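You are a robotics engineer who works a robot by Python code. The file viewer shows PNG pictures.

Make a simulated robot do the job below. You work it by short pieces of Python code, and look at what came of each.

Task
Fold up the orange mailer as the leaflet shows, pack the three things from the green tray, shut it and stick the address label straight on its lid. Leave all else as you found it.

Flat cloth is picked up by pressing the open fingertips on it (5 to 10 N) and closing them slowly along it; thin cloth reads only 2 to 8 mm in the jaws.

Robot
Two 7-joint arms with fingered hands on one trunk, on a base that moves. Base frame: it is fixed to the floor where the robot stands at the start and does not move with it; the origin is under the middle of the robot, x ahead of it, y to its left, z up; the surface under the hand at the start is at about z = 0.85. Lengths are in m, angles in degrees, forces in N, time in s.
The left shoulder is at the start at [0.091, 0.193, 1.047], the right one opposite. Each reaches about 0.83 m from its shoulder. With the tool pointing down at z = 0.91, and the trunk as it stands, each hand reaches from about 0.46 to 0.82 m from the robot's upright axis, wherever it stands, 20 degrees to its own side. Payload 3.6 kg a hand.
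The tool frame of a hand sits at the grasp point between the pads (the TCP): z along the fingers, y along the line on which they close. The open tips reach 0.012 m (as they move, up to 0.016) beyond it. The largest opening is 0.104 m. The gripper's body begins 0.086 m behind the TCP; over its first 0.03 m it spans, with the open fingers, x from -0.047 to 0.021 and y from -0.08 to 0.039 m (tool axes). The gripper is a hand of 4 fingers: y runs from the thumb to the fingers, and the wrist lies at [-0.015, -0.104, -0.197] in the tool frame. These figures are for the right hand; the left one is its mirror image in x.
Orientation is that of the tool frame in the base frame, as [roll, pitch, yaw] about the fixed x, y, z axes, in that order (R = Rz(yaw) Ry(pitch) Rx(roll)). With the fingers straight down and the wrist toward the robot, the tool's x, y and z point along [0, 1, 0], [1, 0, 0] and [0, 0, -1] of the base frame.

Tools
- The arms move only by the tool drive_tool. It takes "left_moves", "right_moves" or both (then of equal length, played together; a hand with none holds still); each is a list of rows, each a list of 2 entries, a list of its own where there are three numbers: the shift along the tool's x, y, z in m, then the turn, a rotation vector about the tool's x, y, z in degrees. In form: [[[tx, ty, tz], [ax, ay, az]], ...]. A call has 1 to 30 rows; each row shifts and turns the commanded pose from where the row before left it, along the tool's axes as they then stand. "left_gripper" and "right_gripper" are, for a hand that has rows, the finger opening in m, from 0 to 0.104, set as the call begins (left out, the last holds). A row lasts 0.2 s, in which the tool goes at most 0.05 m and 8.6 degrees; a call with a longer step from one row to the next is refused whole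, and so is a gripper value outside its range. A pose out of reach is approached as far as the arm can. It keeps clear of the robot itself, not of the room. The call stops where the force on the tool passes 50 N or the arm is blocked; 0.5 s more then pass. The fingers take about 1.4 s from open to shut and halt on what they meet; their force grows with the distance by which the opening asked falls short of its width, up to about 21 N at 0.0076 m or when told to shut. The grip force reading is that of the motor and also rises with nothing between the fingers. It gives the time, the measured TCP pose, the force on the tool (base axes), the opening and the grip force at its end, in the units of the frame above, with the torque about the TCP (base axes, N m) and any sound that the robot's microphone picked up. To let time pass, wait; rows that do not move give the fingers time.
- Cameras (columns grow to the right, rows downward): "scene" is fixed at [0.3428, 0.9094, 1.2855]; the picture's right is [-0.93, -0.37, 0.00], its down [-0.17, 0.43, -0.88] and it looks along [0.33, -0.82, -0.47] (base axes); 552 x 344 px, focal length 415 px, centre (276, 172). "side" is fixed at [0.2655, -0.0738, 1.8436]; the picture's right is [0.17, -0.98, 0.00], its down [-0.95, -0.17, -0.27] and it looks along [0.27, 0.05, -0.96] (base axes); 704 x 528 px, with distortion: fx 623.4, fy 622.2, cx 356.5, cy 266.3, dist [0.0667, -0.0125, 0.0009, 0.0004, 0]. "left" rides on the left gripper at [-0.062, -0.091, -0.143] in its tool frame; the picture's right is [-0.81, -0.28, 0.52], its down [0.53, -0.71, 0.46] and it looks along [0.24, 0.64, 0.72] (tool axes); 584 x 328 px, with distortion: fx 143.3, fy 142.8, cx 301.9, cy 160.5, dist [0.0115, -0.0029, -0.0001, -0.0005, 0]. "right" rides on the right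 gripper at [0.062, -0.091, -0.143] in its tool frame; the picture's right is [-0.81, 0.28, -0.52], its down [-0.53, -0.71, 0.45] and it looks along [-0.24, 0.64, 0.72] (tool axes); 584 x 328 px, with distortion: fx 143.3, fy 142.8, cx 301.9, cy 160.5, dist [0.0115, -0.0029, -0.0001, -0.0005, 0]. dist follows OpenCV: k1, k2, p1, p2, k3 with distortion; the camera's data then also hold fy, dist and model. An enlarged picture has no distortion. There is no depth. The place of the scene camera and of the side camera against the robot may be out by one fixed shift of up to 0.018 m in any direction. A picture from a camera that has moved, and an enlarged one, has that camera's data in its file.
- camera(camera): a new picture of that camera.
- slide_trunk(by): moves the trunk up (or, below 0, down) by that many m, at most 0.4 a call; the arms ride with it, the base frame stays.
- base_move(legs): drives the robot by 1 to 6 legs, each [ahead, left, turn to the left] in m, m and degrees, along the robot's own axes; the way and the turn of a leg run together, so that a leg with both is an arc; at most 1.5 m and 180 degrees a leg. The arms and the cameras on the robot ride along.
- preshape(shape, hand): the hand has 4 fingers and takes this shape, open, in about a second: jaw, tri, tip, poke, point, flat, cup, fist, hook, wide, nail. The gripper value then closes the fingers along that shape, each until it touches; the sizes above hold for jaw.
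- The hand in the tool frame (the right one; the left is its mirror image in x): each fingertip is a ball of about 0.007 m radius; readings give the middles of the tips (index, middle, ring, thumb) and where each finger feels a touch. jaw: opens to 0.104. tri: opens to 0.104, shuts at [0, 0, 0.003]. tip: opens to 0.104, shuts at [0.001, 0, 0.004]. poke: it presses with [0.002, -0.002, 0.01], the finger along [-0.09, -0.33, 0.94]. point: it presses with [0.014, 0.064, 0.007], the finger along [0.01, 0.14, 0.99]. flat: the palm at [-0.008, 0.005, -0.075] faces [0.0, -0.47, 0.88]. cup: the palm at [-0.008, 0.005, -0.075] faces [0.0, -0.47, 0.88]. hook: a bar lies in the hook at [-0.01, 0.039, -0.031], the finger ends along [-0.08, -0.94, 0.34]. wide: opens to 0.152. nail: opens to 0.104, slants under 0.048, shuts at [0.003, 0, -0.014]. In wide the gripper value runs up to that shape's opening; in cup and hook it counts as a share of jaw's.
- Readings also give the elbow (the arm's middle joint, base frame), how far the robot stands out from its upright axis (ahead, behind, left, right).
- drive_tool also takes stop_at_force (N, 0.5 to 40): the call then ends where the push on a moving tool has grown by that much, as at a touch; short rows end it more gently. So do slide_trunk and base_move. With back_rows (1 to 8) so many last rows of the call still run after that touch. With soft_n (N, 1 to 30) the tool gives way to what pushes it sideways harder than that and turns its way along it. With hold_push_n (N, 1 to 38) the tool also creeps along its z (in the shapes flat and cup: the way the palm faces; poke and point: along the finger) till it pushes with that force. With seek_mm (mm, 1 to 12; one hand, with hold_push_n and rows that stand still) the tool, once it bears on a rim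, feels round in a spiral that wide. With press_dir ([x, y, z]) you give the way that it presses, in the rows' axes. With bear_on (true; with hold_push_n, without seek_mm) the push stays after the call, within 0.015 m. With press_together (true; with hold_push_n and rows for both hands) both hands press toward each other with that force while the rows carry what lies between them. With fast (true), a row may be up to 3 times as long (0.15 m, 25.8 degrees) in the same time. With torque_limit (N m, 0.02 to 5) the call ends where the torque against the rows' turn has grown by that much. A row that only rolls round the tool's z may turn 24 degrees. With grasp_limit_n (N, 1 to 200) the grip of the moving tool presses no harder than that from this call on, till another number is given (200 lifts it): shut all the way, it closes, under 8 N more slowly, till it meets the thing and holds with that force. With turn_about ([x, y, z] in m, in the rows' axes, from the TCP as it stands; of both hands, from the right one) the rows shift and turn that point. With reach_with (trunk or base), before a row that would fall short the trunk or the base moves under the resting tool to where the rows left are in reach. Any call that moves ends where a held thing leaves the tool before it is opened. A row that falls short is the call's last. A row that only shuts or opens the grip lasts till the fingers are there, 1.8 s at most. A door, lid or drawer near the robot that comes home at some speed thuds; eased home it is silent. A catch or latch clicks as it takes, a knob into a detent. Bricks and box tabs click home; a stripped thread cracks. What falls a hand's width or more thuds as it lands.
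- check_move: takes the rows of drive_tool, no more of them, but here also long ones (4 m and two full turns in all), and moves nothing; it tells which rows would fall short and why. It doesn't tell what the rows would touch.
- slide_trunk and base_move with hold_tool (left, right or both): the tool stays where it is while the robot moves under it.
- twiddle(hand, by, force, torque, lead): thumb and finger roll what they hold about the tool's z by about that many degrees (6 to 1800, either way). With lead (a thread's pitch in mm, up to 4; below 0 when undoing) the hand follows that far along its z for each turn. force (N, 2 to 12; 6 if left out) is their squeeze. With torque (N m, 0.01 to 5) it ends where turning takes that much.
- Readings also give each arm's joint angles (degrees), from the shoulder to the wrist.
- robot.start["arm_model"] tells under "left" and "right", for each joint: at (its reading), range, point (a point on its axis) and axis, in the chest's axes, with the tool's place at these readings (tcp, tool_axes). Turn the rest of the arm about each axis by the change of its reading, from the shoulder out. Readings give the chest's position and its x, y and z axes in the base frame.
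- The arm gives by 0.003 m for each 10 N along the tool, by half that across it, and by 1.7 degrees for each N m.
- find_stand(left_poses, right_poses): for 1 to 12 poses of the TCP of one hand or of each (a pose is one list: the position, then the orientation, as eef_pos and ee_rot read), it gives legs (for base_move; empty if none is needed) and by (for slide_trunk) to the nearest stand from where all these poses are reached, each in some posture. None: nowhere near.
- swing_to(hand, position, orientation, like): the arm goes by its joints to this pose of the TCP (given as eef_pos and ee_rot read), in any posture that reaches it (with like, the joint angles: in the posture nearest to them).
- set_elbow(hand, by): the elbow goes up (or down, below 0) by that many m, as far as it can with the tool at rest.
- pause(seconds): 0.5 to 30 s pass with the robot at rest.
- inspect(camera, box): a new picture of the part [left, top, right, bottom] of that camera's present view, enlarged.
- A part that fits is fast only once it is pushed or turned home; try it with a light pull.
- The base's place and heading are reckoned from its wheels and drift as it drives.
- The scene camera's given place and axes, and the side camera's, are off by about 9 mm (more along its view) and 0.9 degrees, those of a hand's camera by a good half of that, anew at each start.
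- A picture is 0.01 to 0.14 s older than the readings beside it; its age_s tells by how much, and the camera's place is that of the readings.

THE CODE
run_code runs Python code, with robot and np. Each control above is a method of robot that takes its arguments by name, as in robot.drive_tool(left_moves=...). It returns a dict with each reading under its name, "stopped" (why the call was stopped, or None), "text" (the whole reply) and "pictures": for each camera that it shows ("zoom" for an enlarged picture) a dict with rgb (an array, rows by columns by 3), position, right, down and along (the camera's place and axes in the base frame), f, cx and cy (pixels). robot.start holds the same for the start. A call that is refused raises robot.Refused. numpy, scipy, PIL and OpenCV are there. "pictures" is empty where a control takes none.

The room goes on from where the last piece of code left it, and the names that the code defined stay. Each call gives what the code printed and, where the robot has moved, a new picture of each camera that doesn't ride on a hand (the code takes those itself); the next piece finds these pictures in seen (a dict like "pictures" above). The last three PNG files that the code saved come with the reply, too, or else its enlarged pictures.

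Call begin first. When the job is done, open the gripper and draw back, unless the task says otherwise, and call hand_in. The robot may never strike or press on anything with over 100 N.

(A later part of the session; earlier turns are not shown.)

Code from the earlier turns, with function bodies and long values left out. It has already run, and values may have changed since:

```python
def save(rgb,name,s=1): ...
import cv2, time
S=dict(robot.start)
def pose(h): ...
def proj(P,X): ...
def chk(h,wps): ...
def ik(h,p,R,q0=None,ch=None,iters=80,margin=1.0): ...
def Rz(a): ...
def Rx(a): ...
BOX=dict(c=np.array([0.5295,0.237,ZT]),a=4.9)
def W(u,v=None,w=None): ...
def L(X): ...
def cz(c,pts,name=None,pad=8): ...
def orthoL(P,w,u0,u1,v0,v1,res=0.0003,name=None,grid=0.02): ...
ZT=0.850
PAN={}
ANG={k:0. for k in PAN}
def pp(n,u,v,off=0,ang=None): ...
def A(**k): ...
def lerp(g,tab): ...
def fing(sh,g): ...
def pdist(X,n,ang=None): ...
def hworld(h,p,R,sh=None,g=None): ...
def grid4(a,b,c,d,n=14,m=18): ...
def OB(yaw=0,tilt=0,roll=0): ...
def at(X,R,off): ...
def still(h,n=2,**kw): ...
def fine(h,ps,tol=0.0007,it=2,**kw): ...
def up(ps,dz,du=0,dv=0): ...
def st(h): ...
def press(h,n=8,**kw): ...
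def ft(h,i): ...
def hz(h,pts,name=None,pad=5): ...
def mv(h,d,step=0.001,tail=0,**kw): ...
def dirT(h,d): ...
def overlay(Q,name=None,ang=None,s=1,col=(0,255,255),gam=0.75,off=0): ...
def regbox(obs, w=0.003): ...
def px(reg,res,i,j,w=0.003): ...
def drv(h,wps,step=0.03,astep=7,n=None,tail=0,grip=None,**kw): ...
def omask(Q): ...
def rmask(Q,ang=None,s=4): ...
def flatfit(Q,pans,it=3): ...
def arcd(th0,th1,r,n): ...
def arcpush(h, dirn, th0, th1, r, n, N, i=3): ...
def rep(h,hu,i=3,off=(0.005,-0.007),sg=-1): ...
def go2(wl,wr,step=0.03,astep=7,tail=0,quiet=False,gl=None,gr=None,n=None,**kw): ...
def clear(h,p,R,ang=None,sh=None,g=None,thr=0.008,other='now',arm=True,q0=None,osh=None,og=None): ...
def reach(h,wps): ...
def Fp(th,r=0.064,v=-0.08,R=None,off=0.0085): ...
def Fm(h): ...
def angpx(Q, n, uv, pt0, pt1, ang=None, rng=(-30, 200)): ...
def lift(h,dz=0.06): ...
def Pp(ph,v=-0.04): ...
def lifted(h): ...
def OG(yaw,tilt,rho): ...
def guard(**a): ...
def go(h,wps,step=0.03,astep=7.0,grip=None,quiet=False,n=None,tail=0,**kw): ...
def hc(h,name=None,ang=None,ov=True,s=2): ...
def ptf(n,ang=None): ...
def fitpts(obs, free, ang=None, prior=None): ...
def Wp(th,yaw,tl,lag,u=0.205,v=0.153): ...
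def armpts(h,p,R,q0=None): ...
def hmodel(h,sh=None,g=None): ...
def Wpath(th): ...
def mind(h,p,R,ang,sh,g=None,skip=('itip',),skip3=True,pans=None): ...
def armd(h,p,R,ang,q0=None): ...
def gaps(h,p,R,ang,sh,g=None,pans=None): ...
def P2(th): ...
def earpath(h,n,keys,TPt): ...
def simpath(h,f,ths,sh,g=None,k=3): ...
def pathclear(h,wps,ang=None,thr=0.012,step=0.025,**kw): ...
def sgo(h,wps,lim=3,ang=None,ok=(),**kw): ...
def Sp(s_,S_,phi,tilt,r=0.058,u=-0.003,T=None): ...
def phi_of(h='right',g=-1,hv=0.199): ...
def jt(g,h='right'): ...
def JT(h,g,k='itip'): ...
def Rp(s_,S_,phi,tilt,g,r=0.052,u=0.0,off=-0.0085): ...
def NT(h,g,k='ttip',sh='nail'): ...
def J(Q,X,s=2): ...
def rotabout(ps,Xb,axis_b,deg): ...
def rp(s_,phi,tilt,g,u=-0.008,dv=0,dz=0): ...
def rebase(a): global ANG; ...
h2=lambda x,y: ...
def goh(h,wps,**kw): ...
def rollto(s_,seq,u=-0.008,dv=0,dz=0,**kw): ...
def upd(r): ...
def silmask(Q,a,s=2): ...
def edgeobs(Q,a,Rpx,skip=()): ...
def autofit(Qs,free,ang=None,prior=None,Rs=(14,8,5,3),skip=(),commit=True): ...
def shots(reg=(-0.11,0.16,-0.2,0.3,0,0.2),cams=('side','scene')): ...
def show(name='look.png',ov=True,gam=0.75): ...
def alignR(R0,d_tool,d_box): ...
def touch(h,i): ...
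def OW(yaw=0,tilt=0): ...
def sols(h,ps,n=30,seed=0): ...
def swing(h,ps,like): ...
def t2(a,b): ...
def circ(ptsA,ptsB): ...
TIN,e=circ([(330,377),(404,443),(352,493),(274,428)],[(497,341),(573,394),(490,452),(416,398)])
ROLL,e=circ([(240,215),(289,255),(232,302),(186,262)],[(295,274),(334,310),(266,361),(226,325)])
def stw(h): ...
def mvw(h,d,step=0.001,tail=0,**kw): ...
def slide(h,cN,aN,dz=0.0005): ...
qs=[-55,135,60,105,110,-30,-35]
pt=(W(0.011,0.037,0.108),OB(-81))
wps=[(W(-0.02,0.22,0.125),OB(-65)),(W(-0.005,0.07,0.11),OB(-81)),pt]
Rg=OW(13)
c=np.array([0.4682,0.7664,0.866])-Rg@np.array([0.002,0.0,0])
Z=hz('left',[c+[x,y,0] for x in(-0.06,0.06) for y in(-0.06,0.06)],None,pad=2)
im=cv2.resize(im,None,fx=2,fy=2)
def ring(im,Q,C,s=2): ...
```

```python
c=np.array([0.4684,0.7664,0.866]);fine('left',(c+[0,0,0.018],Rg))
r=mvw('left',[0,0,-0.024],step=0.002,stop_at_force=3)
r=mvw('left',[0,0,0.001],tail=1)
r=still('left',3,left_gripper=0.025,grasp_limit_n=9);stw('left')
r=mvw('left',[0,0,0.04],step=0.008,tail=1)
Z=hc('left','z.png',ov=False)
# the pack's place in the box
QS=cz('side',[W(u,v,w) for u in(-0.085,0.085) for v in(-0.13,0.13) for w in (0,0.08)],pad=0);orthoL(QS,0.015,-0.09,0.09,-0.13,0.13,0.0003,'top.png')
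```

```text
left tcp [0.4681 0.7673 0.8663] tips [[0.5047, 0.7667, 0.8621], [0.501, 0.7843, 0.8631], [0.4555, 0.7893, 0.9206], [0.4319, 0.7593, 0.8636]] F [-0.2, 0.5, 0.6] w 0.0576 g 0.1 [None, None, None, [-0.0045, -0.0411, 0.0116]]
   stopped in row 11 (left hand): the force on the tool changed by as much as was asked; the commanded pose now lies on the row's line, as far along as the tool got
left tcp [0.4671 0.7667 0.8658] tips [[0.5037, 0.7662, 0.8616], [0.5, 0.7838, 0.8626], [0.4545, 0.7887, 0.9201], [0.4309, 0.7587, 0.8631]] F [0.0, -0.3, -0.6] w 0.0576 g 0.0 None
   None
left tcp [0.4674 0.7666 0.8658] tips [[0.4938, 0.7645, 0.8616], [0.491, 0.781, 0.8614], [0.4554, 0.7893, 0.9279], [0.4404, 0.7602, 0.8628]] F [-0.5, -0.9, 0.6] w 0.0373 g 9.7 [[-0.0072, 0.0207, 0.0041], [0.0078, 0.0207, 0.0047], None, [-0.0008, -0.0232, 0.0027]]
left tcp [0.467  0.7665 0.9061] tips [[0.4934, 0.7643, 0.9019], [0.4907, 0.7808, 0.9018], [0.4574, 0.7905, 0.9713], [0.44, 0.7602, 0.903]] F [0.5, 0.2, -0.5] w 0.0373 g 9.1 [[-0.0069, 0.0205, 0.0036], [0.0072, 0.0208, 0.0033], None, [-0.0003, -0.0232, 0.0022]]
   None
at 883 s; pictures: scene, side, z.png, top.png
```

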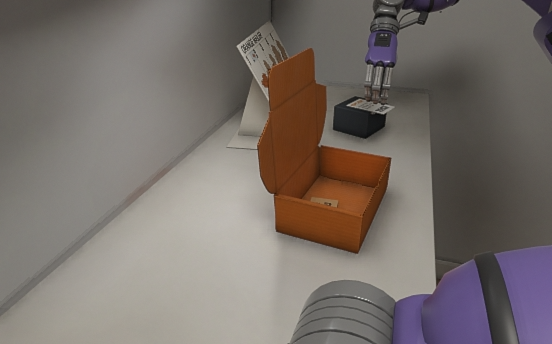

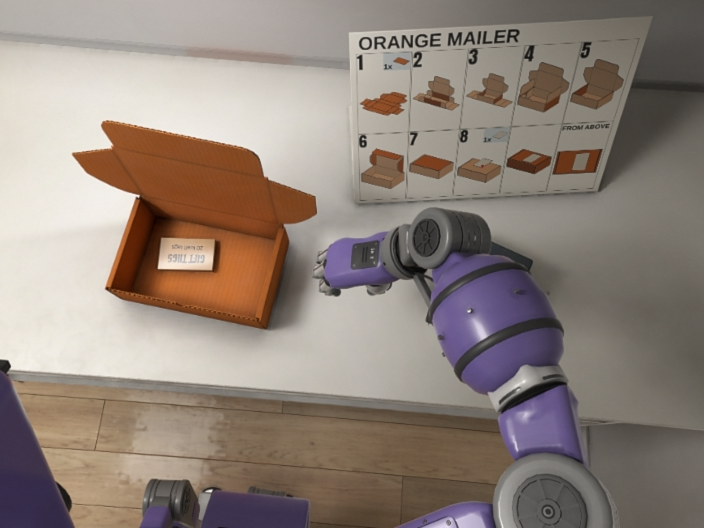

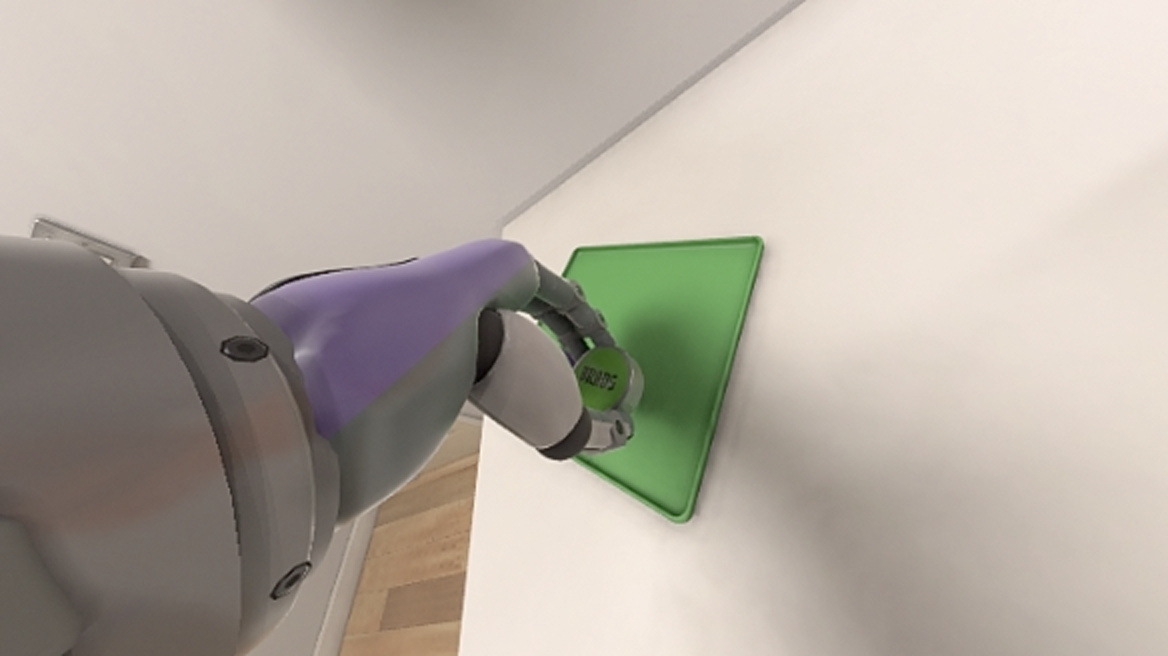

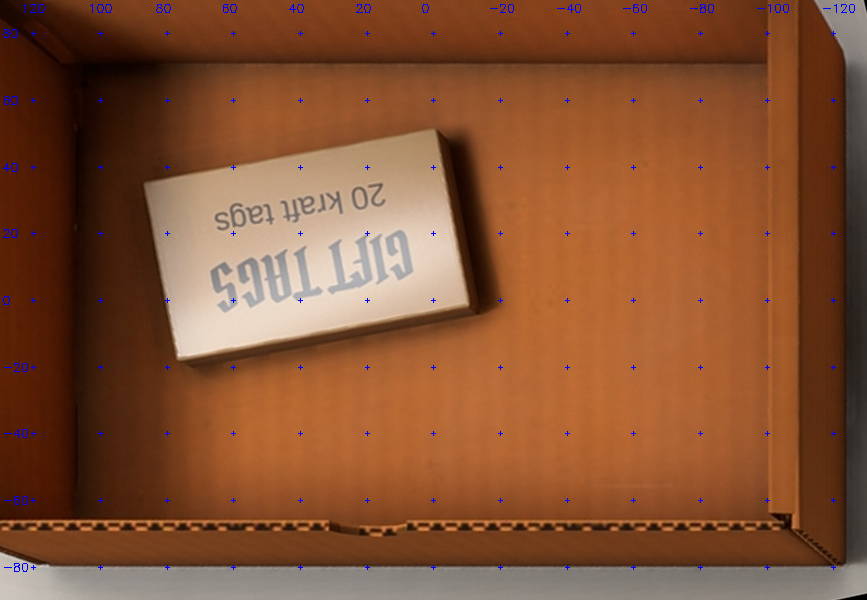

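```python
def place(u,v,yaw,gopen):
    pt=(W(u,v,0.11),OB(yaw));p=pose('left')
    wps=[(np.r_[p[0][:2],0.97],p[1]),(np.array([0.47,0.55,0.985]),OW(-15)),(W(-0.03,0.22,0.125),OB(-55)),(W(u,v+0.04,0.11),OB(yaw)),pt]
    w=pathclear('left',wps+[up(pt,-0.093)]);assert reach('left',wps+[up(pt,-0.093)])
    go('left',wps,step=0.022,astep=5);fine('left',pt)
    go('left',[up(pt,-0.08)],step=0.012);fine('left',up(pt,-0.084))
    r=mv('left',[0,0,-0.016],step=0.0015,stop_at_force=2.5)
    assert pose('left')[0][2]<ZT+0.019
    still('left',3,left_gripper=gopen);st('left')
    go('left',[up(pose('left'),0.095)],step=0.015)
place(-0.033,-0.017,-62,0.052)
go('left',[(W(-0.03,0.22,0.125),OB(-55)),(np.array([0.47,0.55,0.985]),OW(-10))],step=0.03,grip=0.058)
Rg=OW(5);c=np.array([0.515,0.8445,0.866])
sgo('left',[(c+[0,0,0.08],Rg)],lim=5)
go('left',[(c+[0,0,0.025],Rg)]);fine('left',(c+[0,0,0.020],Rg));stw('left')
Z=hz('left',[c+[x,y,0] for x in(-0.06,0.06) for y in(-0.06,0.06)],None,pad=2)
im=cv2.resize(np.ascontiguousarray(Z['rgb']),None,fx=2,fy=2);ring(im,Z,ROLL);save(im,'z.png')
QS=cz('side',[W(u,v,w) for u in(-0.085,0.085) for v in(-0.13,0.13) for w in (0,0.08)],pad=0);orthoL(QS,0.016,-0.09,0.09,-0.13,0.13,0.0003,'top.png')
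```

```text
path left {'base:itip': 3.0, 'table:itip': 6.0}
left every row is in reach
left t890 tcp [-27.3 -15.7 113.1] idx [-22.2, -41.7, 109.0] mid [-7.1, -33.0, 108.5] th [-40.4, 8.9, 110.0] F [-0.5 -0.7  0. ] w 0.038 touch [[-0.0067, 0.0202, 0.0036], [0.0074, 0.0205, 0.0035], None, [-0.0002, -0.0236, 0.0026]] elb [0.3103, 0.5526, 1.2483]  
left t894 tcp [-37.  -16.6  29.7] idx [-32.1, -42.6, 25.5] mid [-17.0, -34.0, 25.0] th [-51.3, 8.2, 26.5] F [-0.1  0.1  0. ] w 0.0376 touch [[-0.0073, 0.0198, 0.003], [0.0069, 0.0198, 0.004], None, [-0.0015, -0.0226, 0.0024]] elb [0.3225, 0.5527, 1.1866]  
left t897 tcp [-32.4 -19.4  15.7] idx [-29.7, -45.1, 12.2] mid [-12.4, -36.8, 11.0] th [-45.8, 5.5, 12.6] F [-0.2 -0.1  0.2] w 0.0371 touch [[-0.0077, 0.0202, 0.0026], [0.0063, 0.02, 0.0043], None, [0.0001, -0.0232, 0.0028]] elb [0.3192, 0.5524, 1.1614] stopped in row 9 (left hand): the force on the tool changed by as much as was asked; the c 
left t898 tcp [-32.4 -19.5  15.7] idx [-25.6, -51.4, 11.8] mid [-8.8, -44.7, 11.3] th [-48.4, 10.7, 12.1] F [0.2 0.3 0.4] w 0.0513 touch None elb [0.3192, 0.5524, 1.1614]  
left t900 tcp [-32.2 -19.3 111. ] idx [-25.4, -51.2, 107.1] mid [-8.6, -44.5, 106.7] th [-48.2, 10.9, 107.3] F [-0.2  0.4  0.3] w 0.0513 touch None elb [0.3096, 0.561, 1.2279]  
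left t904 tcp [-37.2 328.  138. ] idx [-2.5, 313.8, 133.7] mid [-0.5, 332.3, 133.6] th [-74.3, 332.8, 135.0] F [ 0.2  0.7 -0.7] w 0.0573 touch None elb [0.1037, 0.6947, 1.1924]  
path left {}
left t907 tcp [ -4.3 625.   94.8] idx [32.9, 620.3, 90.9] mid [30.0, 638.7, 90.7] th [-41.3, 620.1, 91.4] F [ 0.2  0.3 -0.2] w 0.0573 touch None elb [0.1881, 0.6686, 1.1804]  
left t908 tcp [ -5.5 623.   39.4] idx [31.8, 618.3, 35.5] mid [28.9, 636.7, 35.3] th [-42.4, 618.0, 36.0] F [-0.4  0.4 -0.6] w 0.0573 touch None elb [0.1974, 0.6622, 1.1536]  
left tcp [0.5136 0.8436 0.886 ] tips [[0.5507, 0.8378, 0.8819], [0.5484, 0.8562, 0.8817], [0.5044, 0.868, 0.9423], [0.4765, 0.8398, 0.8828]] F [-0.1, -0.8, -0.2] w 0.0573 g 0.0 None
at 908 s; pictures: scene, side, z.png, top.png
```

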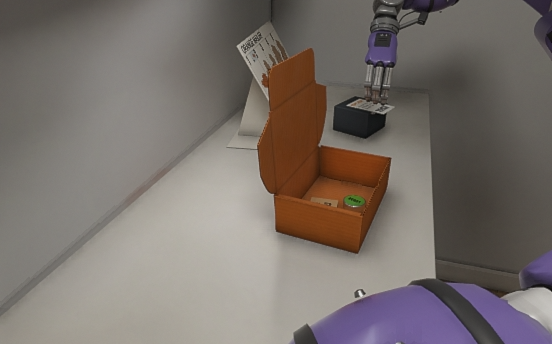

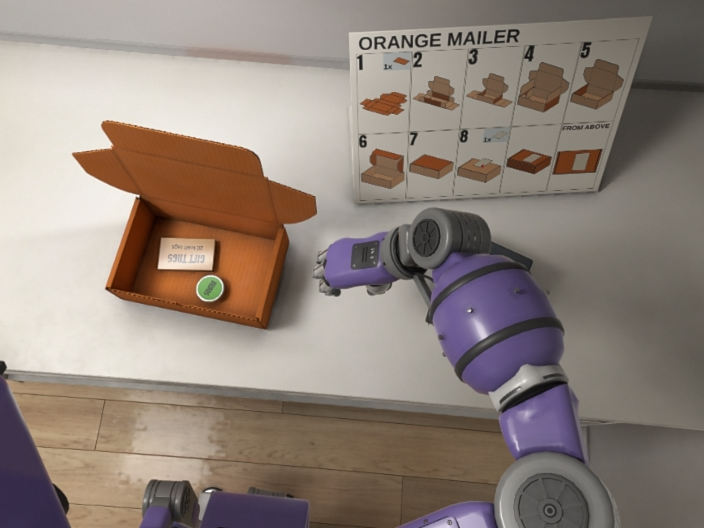

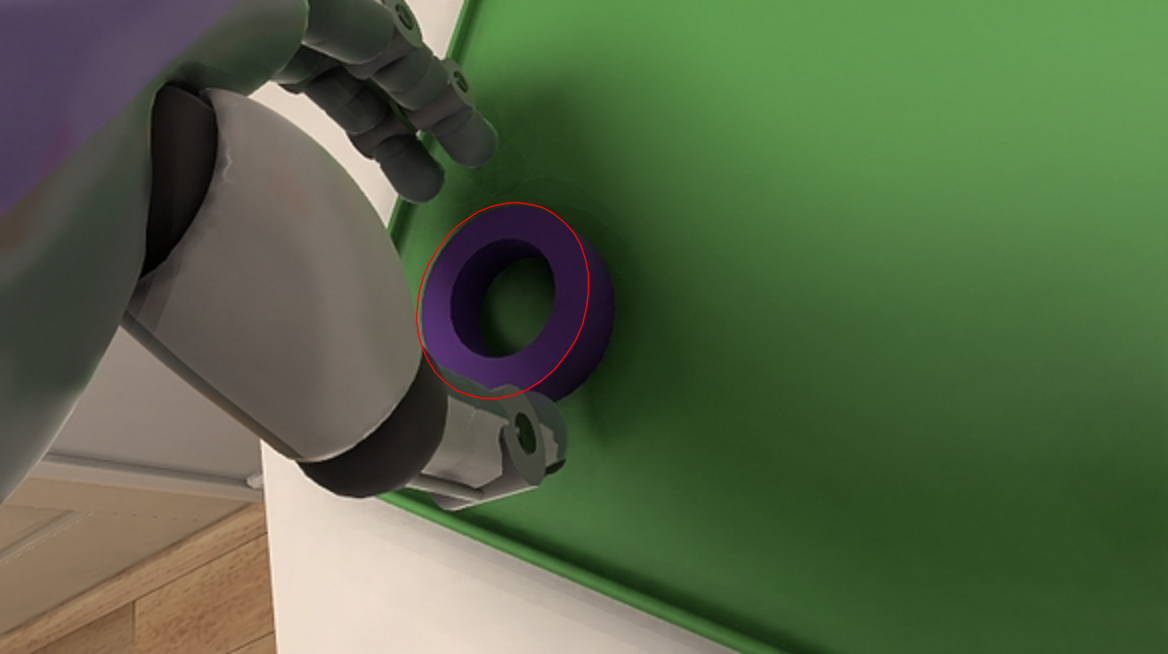

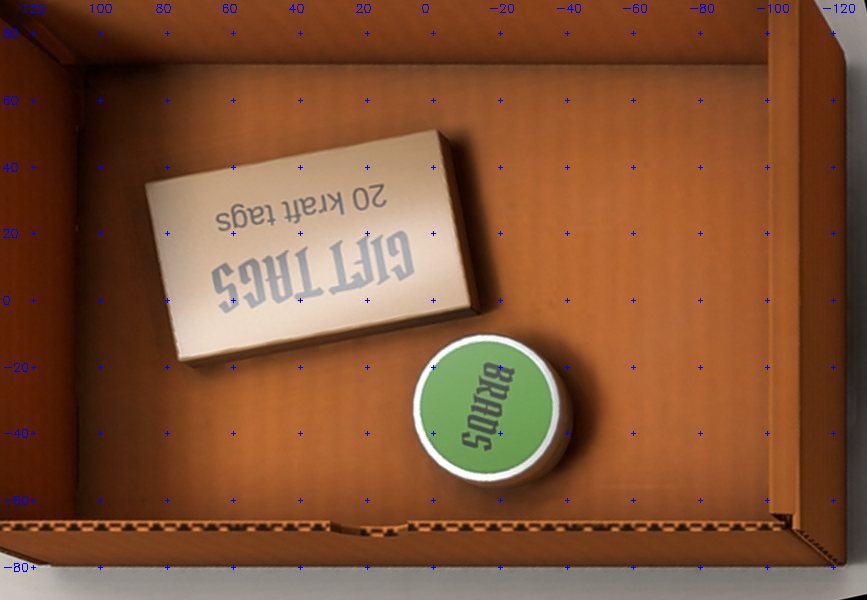

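```python
c=np.array([0.5148,0.8443,0.866]);fine('left',(c+[0,0,0.018],Rg))
r=mvw('left',[0,0,-0.024],step=0.002,stop_at_force=3)
assert pose('left')[0][2]<0.869
r=mvw('left',[0,0,0.001],tail=1)
r=still('left',3,left_gripper=0.028,grasp_limit_n=9);stw('left')
r=mvw('left',[0,0,0.04],step=0.008,tail=1)
assert S['left_gripper_width']>0.036 and not r['stopped']
Z=hc('left','z.png',ov=False)
place(-0.0385,0.051,-84,0.054)
go('left',[(W(-0.04,0.25,0.15),OB(-70))],step=0.03)
Qs=shots();a=autofit(Qs,['du','dv','yaw','B','lid','F','wL','wR'])
QS=cz('side',[W(u,v,w) for u in(-0.085,0.085) for v in(-0.13,0.13) for w in (0,0.08)],pad=0);orthoL(QS,0.016,-0.09,0.09,-0.13,0.13,0.0003,'top.png')
```

```text
left tcp [0.5134 0.8442 0.8661] tips [[0.5505, 0.8381, 0.862], [0.5482, 0.8566, 0.8618], [0.5043, 0.8687, 0.9224], [0.4763, 0.8406, 0.8629]] F [0.6, -0.5, 0.9] w 0.0581 g 0.1 [None, [0.0126, 0.0346, 0.0124], None, None]
   stopped in row 12 (left hand): the force on the tool changed by as much as was asked; the commanded pose now lies on the row's line, as far along as the tool got
left tcp [0.5135 0.8442 0.8661] tips [[0.5506, 0.8381, 0.862], [0.5483, 0.8566, 0.8618], [0.5044, 0.8687, 0.9224], [0.4764, 0.8406, 0.8629]] F [-0.9, -1.0, 0.7] w 0.0584 g 0.2 [None, [0.0133, 0.0347, 0.0116], None, None]
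   None
left tcp [0.5136 0.8432 0.8665] tips [[0.5393, 0.837, 0.8622], [0.5395, 0.8544, 0.8625], [0.5041, 0.8677, 0.9269], [0.4854, 0.84, 0.8632]] F [0.0, -0.1, -0.8] w 0.0398 g 9.2 [[-0.0079, 0.02, 0.0046], [0.006, 0.0223, 0.0039], None, [-0.0016, -0.0245, 0.0035]]
left tcp [0.5138 0.8449 0.905 ] tips [[0.5387, 0.8376, 0.9011], [0.5397, 0.8561, 0.901], [0.507, 0.8697, 0.9703], [0.4843, 0.8434, 0.9017]] F [-0.8, -0.2, 0.0] w 0.0397 g 9.1 [[-0.008, 0.0204, 0.0039], [0.0067, 0.0228, 0.0033], None, [-0.0006, -0.0246, 0.0027]]
   None
path left {'base:itip': 3.0, 'IL:t1': 11.0, 'table:itip': 6.0}
left every row is in reach
left t923 tcp [-42.3  50.2 111.1] idx [-50.1, 23.6, 107.6] mid [-30.9, 24.4, 107.1] th [-44.9, 79.0, 108.5] F [ 0.3  0.  -0.5] w 0.0388 touch [[-0.0078, 0.0197, 0.0038], [0.0058, 0.0224, 0.0042], None, [-0.0016, -0.024, 0.0036]] elb [0.2875, 0.58, 1.2615]  
left t926 tcp [-36.8  51.   29.2] idx [-44.2, 24.3, 25.9] mid [-25.0, 25.3, 25.4] th [-39.9, 79.7, 26.3] F [-0.4  0.6 -0.2] w 0.0388 touch [[-0.0083, 0.0197, 0.0042], [0.0064, 0.0234, 0.0037], None, [-0.0005, -0.0236, 0.0028]] elb [0.3056, 0.5726, 1.2127]  
left t930 tcp [-40.7  51.   15.1] idx [-46.7, 25.7, 11.5] mid [-29.0, 25.4, 11.1] th [-42.6, 80.0, 11.8] F [ 0.6 -0.2  0.7] w 0.038 touch [[-0.0087, 0.0205, 0.0054], [0.006, 0.0232, 0.0039], None, [-0.0011, -0.024, 0.0026]] elb [0.3067, 0.5718, 1.2067] stopped in row 10 (left hand): the force on the tool changed by as much as was asked; the  
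left t931 tcp [-40.6  51.   15.1] idx [-46.4, 16.3, 10.8] mid [-28.3, 16.6, 10.6] th [-44.9, 86.2, 11.8] F [0.4 0.2 0.8] w 0.0553 touch [None, [0.0131, 0.0348, 0.0115], None, None] elb [0.3067, 0.5718, 1.2067]  
left t933 tcp [-39.3  50.1 110.3] idx [-45.1, 15.4, 105.9] mid [-26.8, 16.8, 105.2] th [-43.6, 85.2, 107.0] F [-0.   0.3 -0.3] w 0.0545 touch None elb [0.2859, 0.5804, 1.2576]  
left t935 tcp [-41.9 249.4 152.4] idx [-39.5, 214.3, 148.1] mid [-22.1, 219.9, 147.5] th [-54.3, 282.6, 149.0] F [0.3 0.6 1.1] w 0.0544 touch None elb [0.1738, 0.6658, 1.2374]  
fit {'du': 0.0, 'dv': -0.0, 'yaw': -0.0, 'B': 85.5, 'lid': -0.1, 'F': 89.4, 'wL': 8.0, 'wR': 0.4} n 286 med 0.34
{'c': array([0.4957, 0.2212, 0.85  ]), 'a': -2.2771716183091466} {'base': 0.0, 'F': 89.4, 'B': 85.5, 'lid': -0.1, 'tuck': 0.7, 'eFL': 90.0, 'eBL': 90.0, 'SL': 90.0, 'TL': 90.0, 'IL': 90.0, 'wL': 8.0, 'eFR': 90.0, 'eBR': 90.0, 'SR': 90.0, 'TR': 90.0, 'IR': 90.0, 'wR': 0.4, 'pitch': 0.0}
at 935 s; pictures: scene, side, z.png, top.png
```

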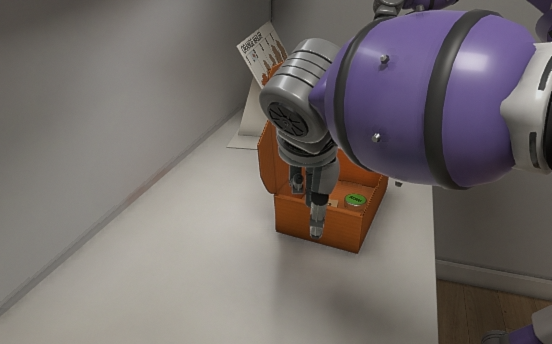

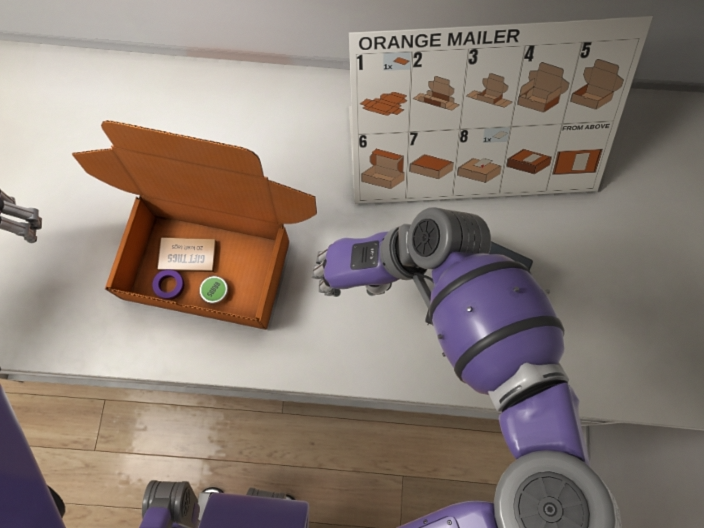

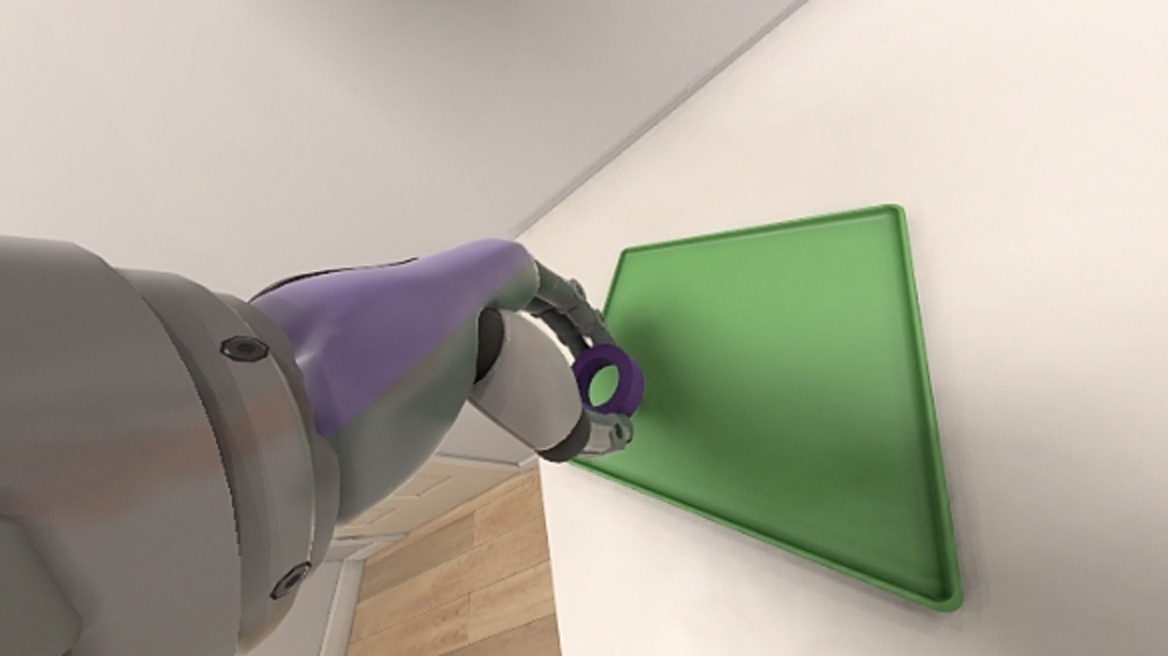

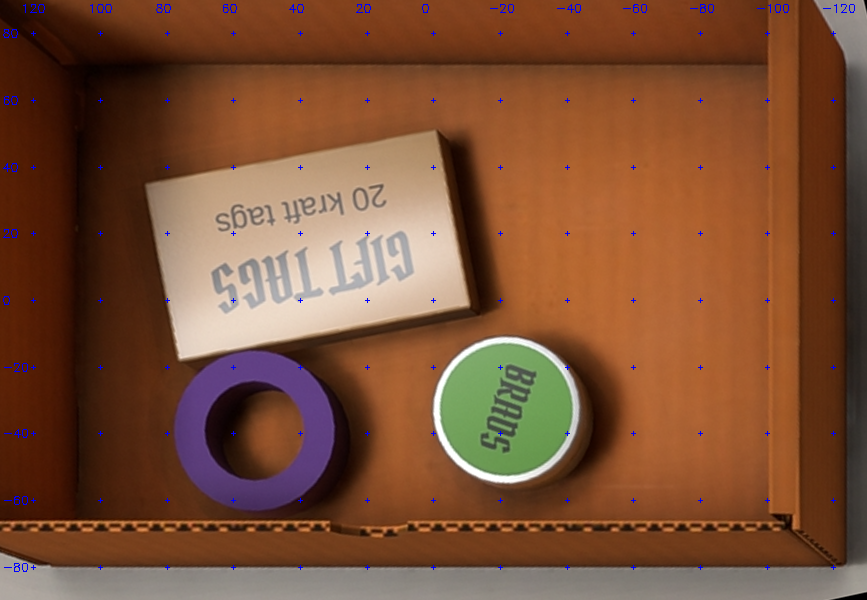

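```python
def RS(sg,dip=5,yaw=0):
    # hand from the side sg (+1 left), fingers toward the box, tool y toward the back
    z=np.array([0,-sg,0.]);y=np.array([1.,0,0]);R=np.c_[np.cross(y,z),y,z]
    return Rz(BOX['a'])@Rz(-sg*yaw)@Rx(sg*dip)@R
def Wp(sg,th,lid=None,B=None,s=0.250,dip=5,yaw=0,r=None):
    n='wL' if sg>0 else 'wR';a=A(**{n:th})
    if lid is not None:a['lid']=lid
    if B is not None:a['B']=B
    R=RS(sg,dip,yaw)
    if th<=35: return at(pp(n,s,sg*0.175,0,a),R,[0,-0.0005,0.0072]),a
    if r is None:r=np.interp(th,[45,60,75,90,105,120,135],[62,59,56,53,51,49,47])/1000
    return at(pp(n,s,sg*(0.1098+r),-0.0084,a),R,[0,0.007,0.004]),a
print(np.round(RS(1).T@Rz(BOX['a']),2))
for sg,h,hold in((1,'left',(W(0.010,-0.056,0.015),OB(72))),(-1,'right',(W(0.005,0.045,0.027),OB(-25)))):
    o='right' if h=='left' else 'left';q=None;wps=[]
    if sg<0: ANG['wL']=87
    print(o,'holder',clear(o,*hold,sh='jaw',g=0.02,thr=0.02,other=None),np.round(ik(o,*hold)[0]),chk(o,[up(hold,0.1),hold])['text'].split('\n')[0][:150])
    for th in (8,30,45,60,90,110,128):
        p_,a=Wp(sg,th);q,e,_=ik(h,*p_,q);wps.append(p_)
        G=gaps(h,*p_,a,'jaw',0.0)
        print(th,np.round(L(p_[0])*1000),[(str(k_),round(float(v)*1000,1)) for k_,v in sorted(G.items(),key=lambda x:x[1])[:6]],clear(h,*p_,ang=a,sh='jaw',g=0.0,thr=-1,other=hold,osh='jaw',og=0.02,q0=q),np.round(q),round(e,3))
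    reach(h,wps)
ANG['wL']=8.0
```

```text
[[ 0.    0.09 -1.  ]
 [ 1.    0.    0.  ]
 [-0.   -1.   -0.09]]
right holder base:itip 1, eFR:t1 17, eBR:t1 18, SR:t1 19, TR:t1 14, IR:t1 12, table:itip 4 [-47. 146.  45. 103. -75.  16. 169.] every row is in reach
8 [ 81. 182. 176.] [('itip', -1.0), ('ttip', -0.3), ('mtip', 0.9), ('i3', 4.2), ('rtip', 5.5), ('m3', 7.0)] IK69 [-65. 117.  80.  89. 163. -30.   4.] 0.069
30 [ 58. 173. 178.] [('itip', -1.1), ('ttip', 0.2), ('mtip', 0.8), ('i3', 3.9), ('rtip', 5.2), ('m3', 6.8)] IK65 [-65. 113.  80.  95. 163. -27.   4.] 0.065
45 [ 45. 164. 178.] [('itip', -0.8), ('ttip', 0.4), ('mtip', 1.2), ('i3', 4.7), ('rtip', 6.0), ('m3', 7.4)] IK63 [-65. 112.  79.  99. 163. -25.   3.] 0.063
60 [ 36. 151. 179.] [('itip', -0.8), ('ttip', -0.5), ('mtip', 1.2), ('i3', 5.0), ('rtip', 6.6), ('t3', 6.8)] IK61 [-65. 111.  79. 103. 163. -22.   3.] 0.061
90 [ 30. 122. 179.] [('itip', -0.6), ('mtip', 0.9), ('ttip', 1.1), ('i3', 4.4), ('m3', 5.2), ('rtip', 6.3)] IK58 [-65. 113.  78. 107. 163. -17.   4.] 0.058
110 [ 33. 105. 179.] [('itip', -0.4), ('mtip', 0.5), ('m3', 3.0), ('i3', 3.2), ('rtip', 5.2), ('ttip', 5.6)] IK56 [-65. 115.  78. 108. 163. -14.   4.] 0.056
128 [ 40.  91. 179.] [('itip', -0.2), ('mtip', 0.1), ('m3', 0.6), ('m2', 1.6), ('i3', 1.8), ('rtip', 3.6)] IK56 [-65. 117.  78. 107. 163. -12.   5.] 0.056
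left left hand would fall short: row 1, 2, 3, 4, 5, 6, 7 (row 1: joint 1, 5 at its end (1 is at the shoulder); short by 0.059 m and 44.0 degrees; another posture of the arm reaches the last pose; with reach_with the robot looks for a place from which the rows are i
left holder base:itip 13, table:itip 16 [-51. 146.  56. 113.  47. -41.  73.] every row is in reach
8 [  81. -182.  176.] [('itip', -1.0), ('ttip', -0.3), ('mtip', 0.9), ('i3', 4.2), ('rtip', 5.5), ('m3', 7.0)]  [-57. 110.  54. 100.  53.  30. 115.] 0.0
30 [  58. -173.  178.] [('itip', -1.1), ('ttip', 0.2), ('mtip', 0.8), ('i3', 3.9), ('rtip', 5.2), ('m3', 6.8)]  [-58. 107.  56. 106.  56.  27. 110.] 0.0
45 [  45. -164.  178.] [('itip', -0.8), ('ttip', 0.4), ('mtip', 1.2), ('i3', 4.7), ('rtip', 6.0), ('m3', 7.4)]  [-60. 106.  58. 110.  59.  25. 105.] 0.0
60 [  36. -151.  179.] [('itip', -0.8), ('ttip', -0.5), ('mtip', 1.2), ('i3', 5.0), ('rtip', 6.6), ('t3', 6.8)]  [-62. 106.  60. 113.  65.  23.  99.] 0.0
90 [  30. -122.  179.] [('itip', -0.6), ('mtip', 0.9), ('ttip', 1.1), ('i3', 4.4), ('m3', 5.2), ('rtip', 6.3)]  [-65. 108.  63. 116.  78.  21.  85.] 0.0
110 [  33. -105.  179.] [('itip', -0.4), ('mtip', 0.5), ('m3', 3.0), ('i3', 3.2), ('rtip', 5.2), ('ttip', 5.6)]  [-65. 111.  63. 116.  86.  22.  77.] 0.0
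128 [ 40. -91. 179.] [('itip', -0.2), ('mtip', 0.1), ('m3', 0.6), ('m2', 1.6), ('i3', 1.8), ('rtip', 3.6)]  [-65. 114.  63. 115.  91.  22.  73.] 0.0
right every row is in reach
at 935 s; pictures: scene, side
```

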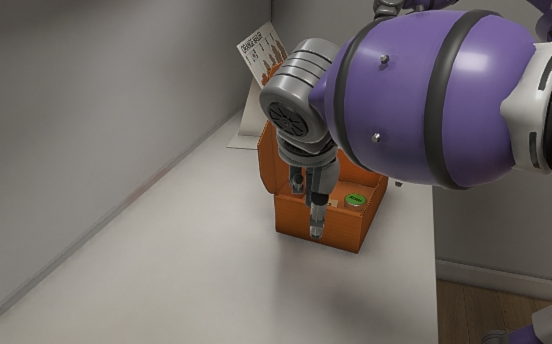

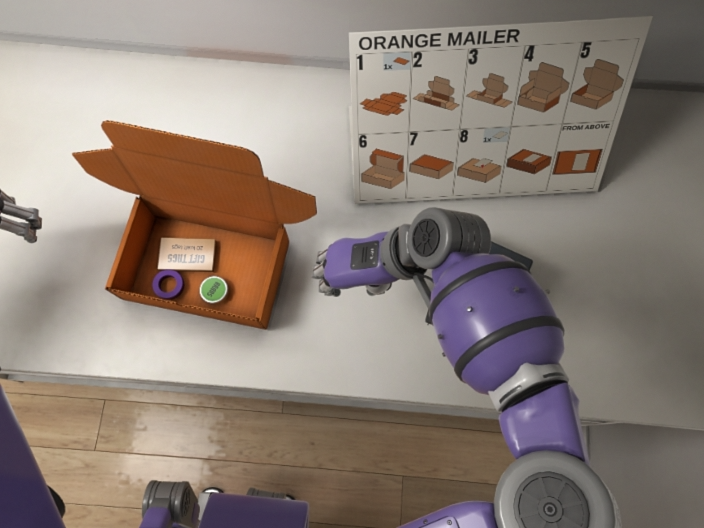

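```python
import warnings;warnings.filterwarnings('ignore')
print(S['left_joint angles'],S['right_joint angles'])
def best(h,ps,n=40):
    rg=np.array(robot.start['arm_model'][h]['range']);r_=np.random.default_rng(1);fam={}
    for i in range(n):
        q0=r_.uniform(rg[:,0]*0.9,rg[:,1]*0.9);q,e,P=ik(h,*ps,q0)
        if e>0.002:continue
        m=float(np.minimum(q-rg[:,0],rg[:,1]-q).min())
        key=('A' if q[1]>62 else ('B' if q[2]<0 else 'C'))+('+' if q[5]>0 else '-')
        if key not in fam or m>fam[key][0]:fam[key]=(round(m),np.round(q).astype(int).tolist(),np.round(P[3],2).tolist())
    return fam
P_={'wing8':Wp(1,8)[0],'wing128':Wp(1,128)[0],'hold':(W(0.005,0.045,0.027),OB(-25)),'tuck0':(W(0.09,0.03,0.30),OB(0,0)),'tuck1':(W(0.03,0.03,0.225),OB(0,0)),'backstop':(W(0.09,0.05,0.05),OB(-90))}
for k,ps in P_.items():
    print('L',k)
    for f,v in sorted(best('left',ps).items()):print('    ',f,v)
```

```text
[-33.5, 114.7, 55.2, 98.2, 132.6, -58.4, -60.0] [-16.2, 120.0, 33.1, 99.9, -32.5, 61.5, 99.6]
L wing8
     A+ (13, [-47, 134, 30, 77, 60, 56, 126], [0.27, 0.61, 1.22])
     A- (15, [-49, 132, 34, 77, -125, -54, -52], [0.26, 0.62, 1.21])
     B+ (21, [103, 58, -97, 77, 14, 42, 151], [0.22, 0.65, 1.13])
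     B- (21, [120, 55, -125, 77, -143, -46, -43], [0.24, 0.64, 1.17])
     C+ (13, [60, 15, 16, 77, -94, 82, -159], [0.24, 0.49, 0.94])
     C- (38, [59, 19, 11, 77, 91, -77, 21], [0.23, 0.5, 0.95])
L wing128
     A+ (14, [-43, 133, 32, 99, 73, 44, 105], [0.26, 0.62, 1.23])
     A- (9, [-57, 124, 54, 99, -124, -32, -65], [0.23, 0.64, 1.18])
     B+ (40, [109, 60, -107, 99, 37, 25, 128], [0.22, 0.65, 1.15])
     B- (45, [52, 39, -21, 99, 109, -42, 29], [0.17, 0.58, 0.97])
     C+ (24, [48, 11, 8, 99, -97, 72, -148], [0.19, 0.46, 0.9])
     C- (33, [48, 10, 9, 99, 82, -73, 32], [0.19, 0.45, 0.9])
L hold
     A+ (1, [-51, 146, 56, 113, -133, 41, -107], [0.31, 0.56, 1.22])
     A- (4, [-59, 143, 65, 113, 48, -46, 65], [0.31, 0.57, 1.18])
     B+ (19, [131, 32, -128, 113, -134, 38, -104], [0.32, 0.55, 1.23])
     B- (31, [95, 41, -82, 113, 46, -62, 46], [0.28, 0.58, 1.08])
     C- (1, [45, -22, 0, 113, -3, -99, -32], [0.18, 0.28, 0.91])
L tuck0
     B+ (13, [157, 20, -115, 88, -85, 62, -120], [0.29, 0.48, 1.36])
     B- (26, [144, 23, -97, 88, 83, -75, 60], [0.32, 0.5, 1.31])
L tuck1
     B+ (12, [158, 24, -122, 109, -96, 56, -99], [0.28, 0.5, 1.36])
     B- (33, [137, 31, -96, 109, 72, -77, 76], [0.31, 0.54, 1.27])
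L backstop
     B+ (39, [117, 20, -108, 56, -43, 61, 104], [0.35, 0.49, 1.17])
     B- (43, [104, 21, -80, 56, 111, -72, -68], [0.34, 0.49, 1.12])
     C+ (1, [131, -22, 146, 56, 81, 78, 55], [0.36, 0.3, 1.23])
at 935 s; pictures: none, as the robot has not moved
```

```python
print(BOX, ANG)
print(PAN.keys() if hasattr(PAN,'keys') else PAN)
r=shots()
```

```text
{'c': array([0.4957, 0.2212, 0.85  ]), 'a': -2.2771716183091466} {'base': 0.0, 'F': 89.4, 'B': 85.5, 'lid': -0.1, 'tuck': 0.7, 'eFL': 90.0, 'eBL': 90.0, 'SL': 90.0, 'TL': 90.0, 'IL': 90.0, 'wL': 8.0, 'eFR': 90.0, 'eBR': 90.0, 'SR': 90.0, 'TR': 90.0, 'IR': 90.0, 'wR': 0.4, 'pitch': 0.0}
dict_keys(['base', 'F', 'B', 'lid', 'tuck', 'eFL', 'eBL', 'SL', 'TL', 'IL', 'wL', 'eFR', 'eBR', 'SR', 'TR', 'IR', 'wR'])
at 935 s; pictures: 1368_zoom.png, 1369_zoom.png
```

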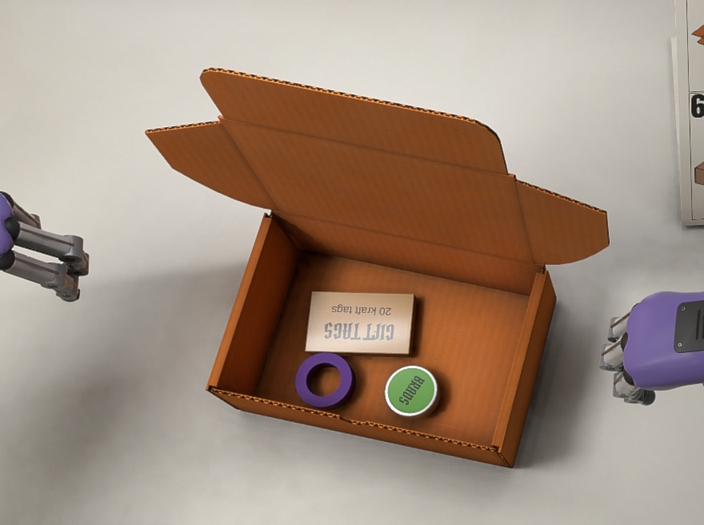

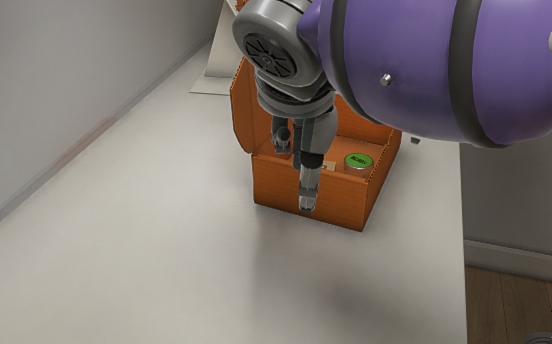

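```python
np.set_printoptions(precision=4,suppress=True)
print(OB(0)); print(RS(1)); print(RS(-1))
for th in (8,45,90,128):
    ps,an=Wp(1,th)
    print(th,L(ps[0])*1000, type(ps))
print(S.keys())
print(pose('left'))
for n in PAN: print(n,PAN[n])
r1=robot.camera(camera='side'); r2=robot.camera(camera='scene')
from PIL import Image
Image.fromarray(r1['pictures']['side']['rgb']).save('a.png'); Image.fromarray(r2['pictures']['scene']['rgb']).save('b.png')
```

```text
[[ 0.0397  0.9992  0.    ]
 [ 0.9992 -0.0397  0.    ]
 [ 0.      0.     -1.    ]]
[[ 0.0035  0.9992 -0.0396]
 [ 0.0871 -0.0397 -0.9954]
 [-0.9962  0.     -0.0872]]
[[ 0.0035  0.9992  0.0396]
 [ 0.0871 -0.0397  0.9954]
 [ 0.9962  0.     -0.0872]]
8 [ 81.4641 181.5385 176.1121] <class 'tuple'>
45 [ 45.2561 163.5785 178.143 ] <class 'tuple'>
90 [ 30.219  122.2306 179.3529] <class 'tuple'>
128 [ 40.2334  90.9674 178.5471] <class 'tuple'>
dict_keys(['stopped', 'text', 'time', 'left_eef_pos', 'left_ee_rot', 'left_wrist_force', 'left_moment', 'left_gripper_width', 'left_grip_force', 'left_shape', 'left_fingertips', 'left_joint angles', 'left_elbow', 'right_eef_pos', 'right_ee_rot', 'right_wrist_force', 'right_moment', 'right_gripper_width', 'right_grip_force', 'right_shape', 'right_fingertips', 'right_joint angles', 'right_elbow', 'trunk travel left (down, up)', 'robot x, y, heading', 'stands out', 'chest position', 'chest axes', 'pictures', 'arm_model', "left joints allow a turn about the tool's z of", "right joints allow a turn about the tool's z of", 'left hand out of reach, approached as far as the arm can', 'left_mean force', 'right_mean force', 'the right forearm leant on something, up to 44 N', 'stops so far', 'stopped in row 4 (right hand)', 'the right forearm leant on something, up to 5 N', 'the right forearm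 leant on something, up to 6 N', 'left_touch', 'stopped in row 10 (left hand)', 'stopped in row 8 (left hand)', 'right_touch', '_text', 'left_still pressing with', 'stopped in row 9 (right hand)', 'stopped in row 5 (right hand)', 'stopped in row 7 (right hand)', 'right hand out of reach, approached as far as the arm can', 'right_still pressing with', 'stopped in row 3 (left hand)', 'the right hand was carried 0.015 m aside', 'stopped in row 3 (right hand)', 'stopped in row 8 (right hand)', 'stopped in row 5 (left hand)', 'stopped in row 12 (left hand)', 'stopped in row 11 (left hand)', 'heard', 'stopped in row 7 (left hand)', 'stopped in row 14 (left hand)', 'stopped in row 12 (right hand)', 'stopped in row 9 (left hand)'])
(array([0.4636, 0.4721, 1.0024]), array([[ 0.9548,  0.2974,  0.0017],
       [ 0.2974, -0.9548,  0.0005],
       [ 0.0017, -0.    , -1.    ]]))
base {'par': None, 'o': array([0., 0.]), 'd': array([1., 0.]), 'poly': array([[-0.0762, -0.1206],
       [ 0.0762, -0.1206],
       [ 0.0762,  0.1206],
       [-0.0762,  0.1206]])}
F {'par': 'base', 'o': array([-0.0762,  0.    ]), 'd': array([-1.,  0.]), 'poly': array([[-0.0762, -0.1175],
       [-0.1511, -0.1175],
       [-0.1511,  0.1175],
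       [-0.0762,  0.1175]])}
B {'par': 'base', 'o': array([0.0762, 0.    ]), 'd': array([1., 0.]), 'poly': array([[ 0.0762, -0.1175],
       [ 0.1507, -0.1175],
       [ 0.1507,  0.1175],
       [ 0.0762,  0.1175]])}
lid {'par': 'B', 'o': array([0.1507, 0.    ]), 'd': array([1., 0.]), 'poly': array([[ 0.1507, -0.1098],
       [ 0.2999, -0.1098],
       [ 0.2999,  0.1098],
       [ 0.1507,  0.1098]])}
tuck {'par': 'lid', 'o': array([0.2999, 0.    ]), 'd': array([1., 0.]), 'poly': array([[ 0.2999, -0.1046],
       [ 0.3475, -0.1046],
       [ 0.3615, -0.0989],
       [ 0.3685, -0.0839],
       [ 0.3685,  0.0839],
       [ 0.3615,  0.0989],
       [ 0.3475,  0.1046],
       [ 0.2999,  0.1046]])}
eFL {'par': 'F', 'o': array([0.    , 0.1175]), 'd': array([0., 1.]), 'poly': array([[-0.0794,  0.1175],
       [-0.1491,  0.1175],
       [-0.1461,  0.1638],
       [-0.1333,  0.1894],
       [-0.0829,  0.1894],
       [-0.0794,  0.1852]])}
eBL {'par': 'B', 'o': array([0.    , 0.1175]), 'd': array([0., 1.]), 'poly': array([[0.0794, 0.1175],
       [0.1488, 0.1175],
       [0.1458, 0.1638],
       [0.1332, 0.1894],
       [0.0829, 0.1894],
       [0.0794, 0.1852]])}
SL {'par': 'base', 'o': array([0.    , 0.1206]), 'd': array([0., 1.]), 'poly': array([[-0.0779,  0.1206],
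       [ 0.0779,  0.1206],
       [ 0.0779,  0.1957],
       [-0.0779,  0.1957]])}
TL {'par': 'SL', 'o': array([0.    , 0.1957]), 'd': array([0., 1.]), 'poly': array([[-0.0736,  0.1957],
       [ 0.0736,  0.1957],
       [ 0.0734,  0.2023],
       [-0.0734,  0.2023]])}
IL {'par': 'TL', 'o': array([0.    , 0.2023]), 'd': array([0., 1.]), 'poly': array([[-0.0734,  0.2023],
       [ 0.0734,  0.2023],
       [ 0.0705,  0.2749],
       [-0.0705,  0.2749]])}
wL {'par': 'lid', 'o': array([0.    , 0.1098]), 'd': array([0., 1.]), 'poly': array([[0.1533, 0.1098],
       [0.2933, 0.1098],
       [0.2699, 0.175 ],
       [0.2162, 0.175 ],
       [0.1897, 0.1588],
       [0.1688, 0.1418],
       [0.1598, 0.1308],
       [0.1548, 0.1198]])}
eFR {'par': 'F', 'o': array([ 0.    , -0.1175]), 'd': array([ 0., -1.]), 'poly': array([[-0.0794, -0.1175],
       [-0.1491, -0.1175],
       [-0.1461, -0.1638],
       [-0.1333, -0.1894],
       [-0.0829, -0.1894],
       [-0.0794, -0.1852]])}
eBR {'par': 'B', 'o': array([ 0.    , -0.1175]), 'd': array([ 0., -1.]), 'poly': array([[ 0.0794, -0.1175],
       [ 0.1488, -0.1175],
       [ 0.1458, -0.1638],
       [ 0.1332, -0.1894],
       [ 0.0829, -0.1894],
       [ 0.0794, -0.1852]])}
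SR {'par': 'base', 'o': array([ 0.    , -0.1206]), 'd': array([ 0., -1.]), 'poly': array([[-0.0779, -0.1206],
       [ 0.0779, -0.1206],
       [ 0.0779, -0.1957],
       [-0.0779, -0.1957]])}
TR {'par': 'SR', 'o': array([ 0.    , -0.1957]), 'd': array([ 0., -1.]), 'poly': array([[-0.0736, -0.1957],
       [ 0.0736, -0.1957],
       [ 0.0734, -0.2023],
       [-0.0734, -0.2023]])}
IR {'par': 'TR', 'o': array([ 0.    , -0.2023]), 'd': array([ 0., -1.]), 'poly': array([[-0.0734, -0.2023],
       [ 0.0734, -0.2023],
       [ 0.0705, -0.2749],
       [-0.0705, -0.2749]])}
wR {'par': 'lid', 'o': array([ 0.    , -0.1098]), 'd': array([ 0., -1.]), 'poly': array([[ 0.1533, -0.1098],
       [ 0.2933, -0.1098],
       [ 0.2699, -0.175 ],
       [ 0.2162, -0.175 ],
       [ 0.1897, -0.1588],
       [ 0.1688, -0.1418],
       [ 0.1598, -0.1308],
       [ 0.1548, -0.1198]])}
at 935 s; pictures: a.png, b.png
```

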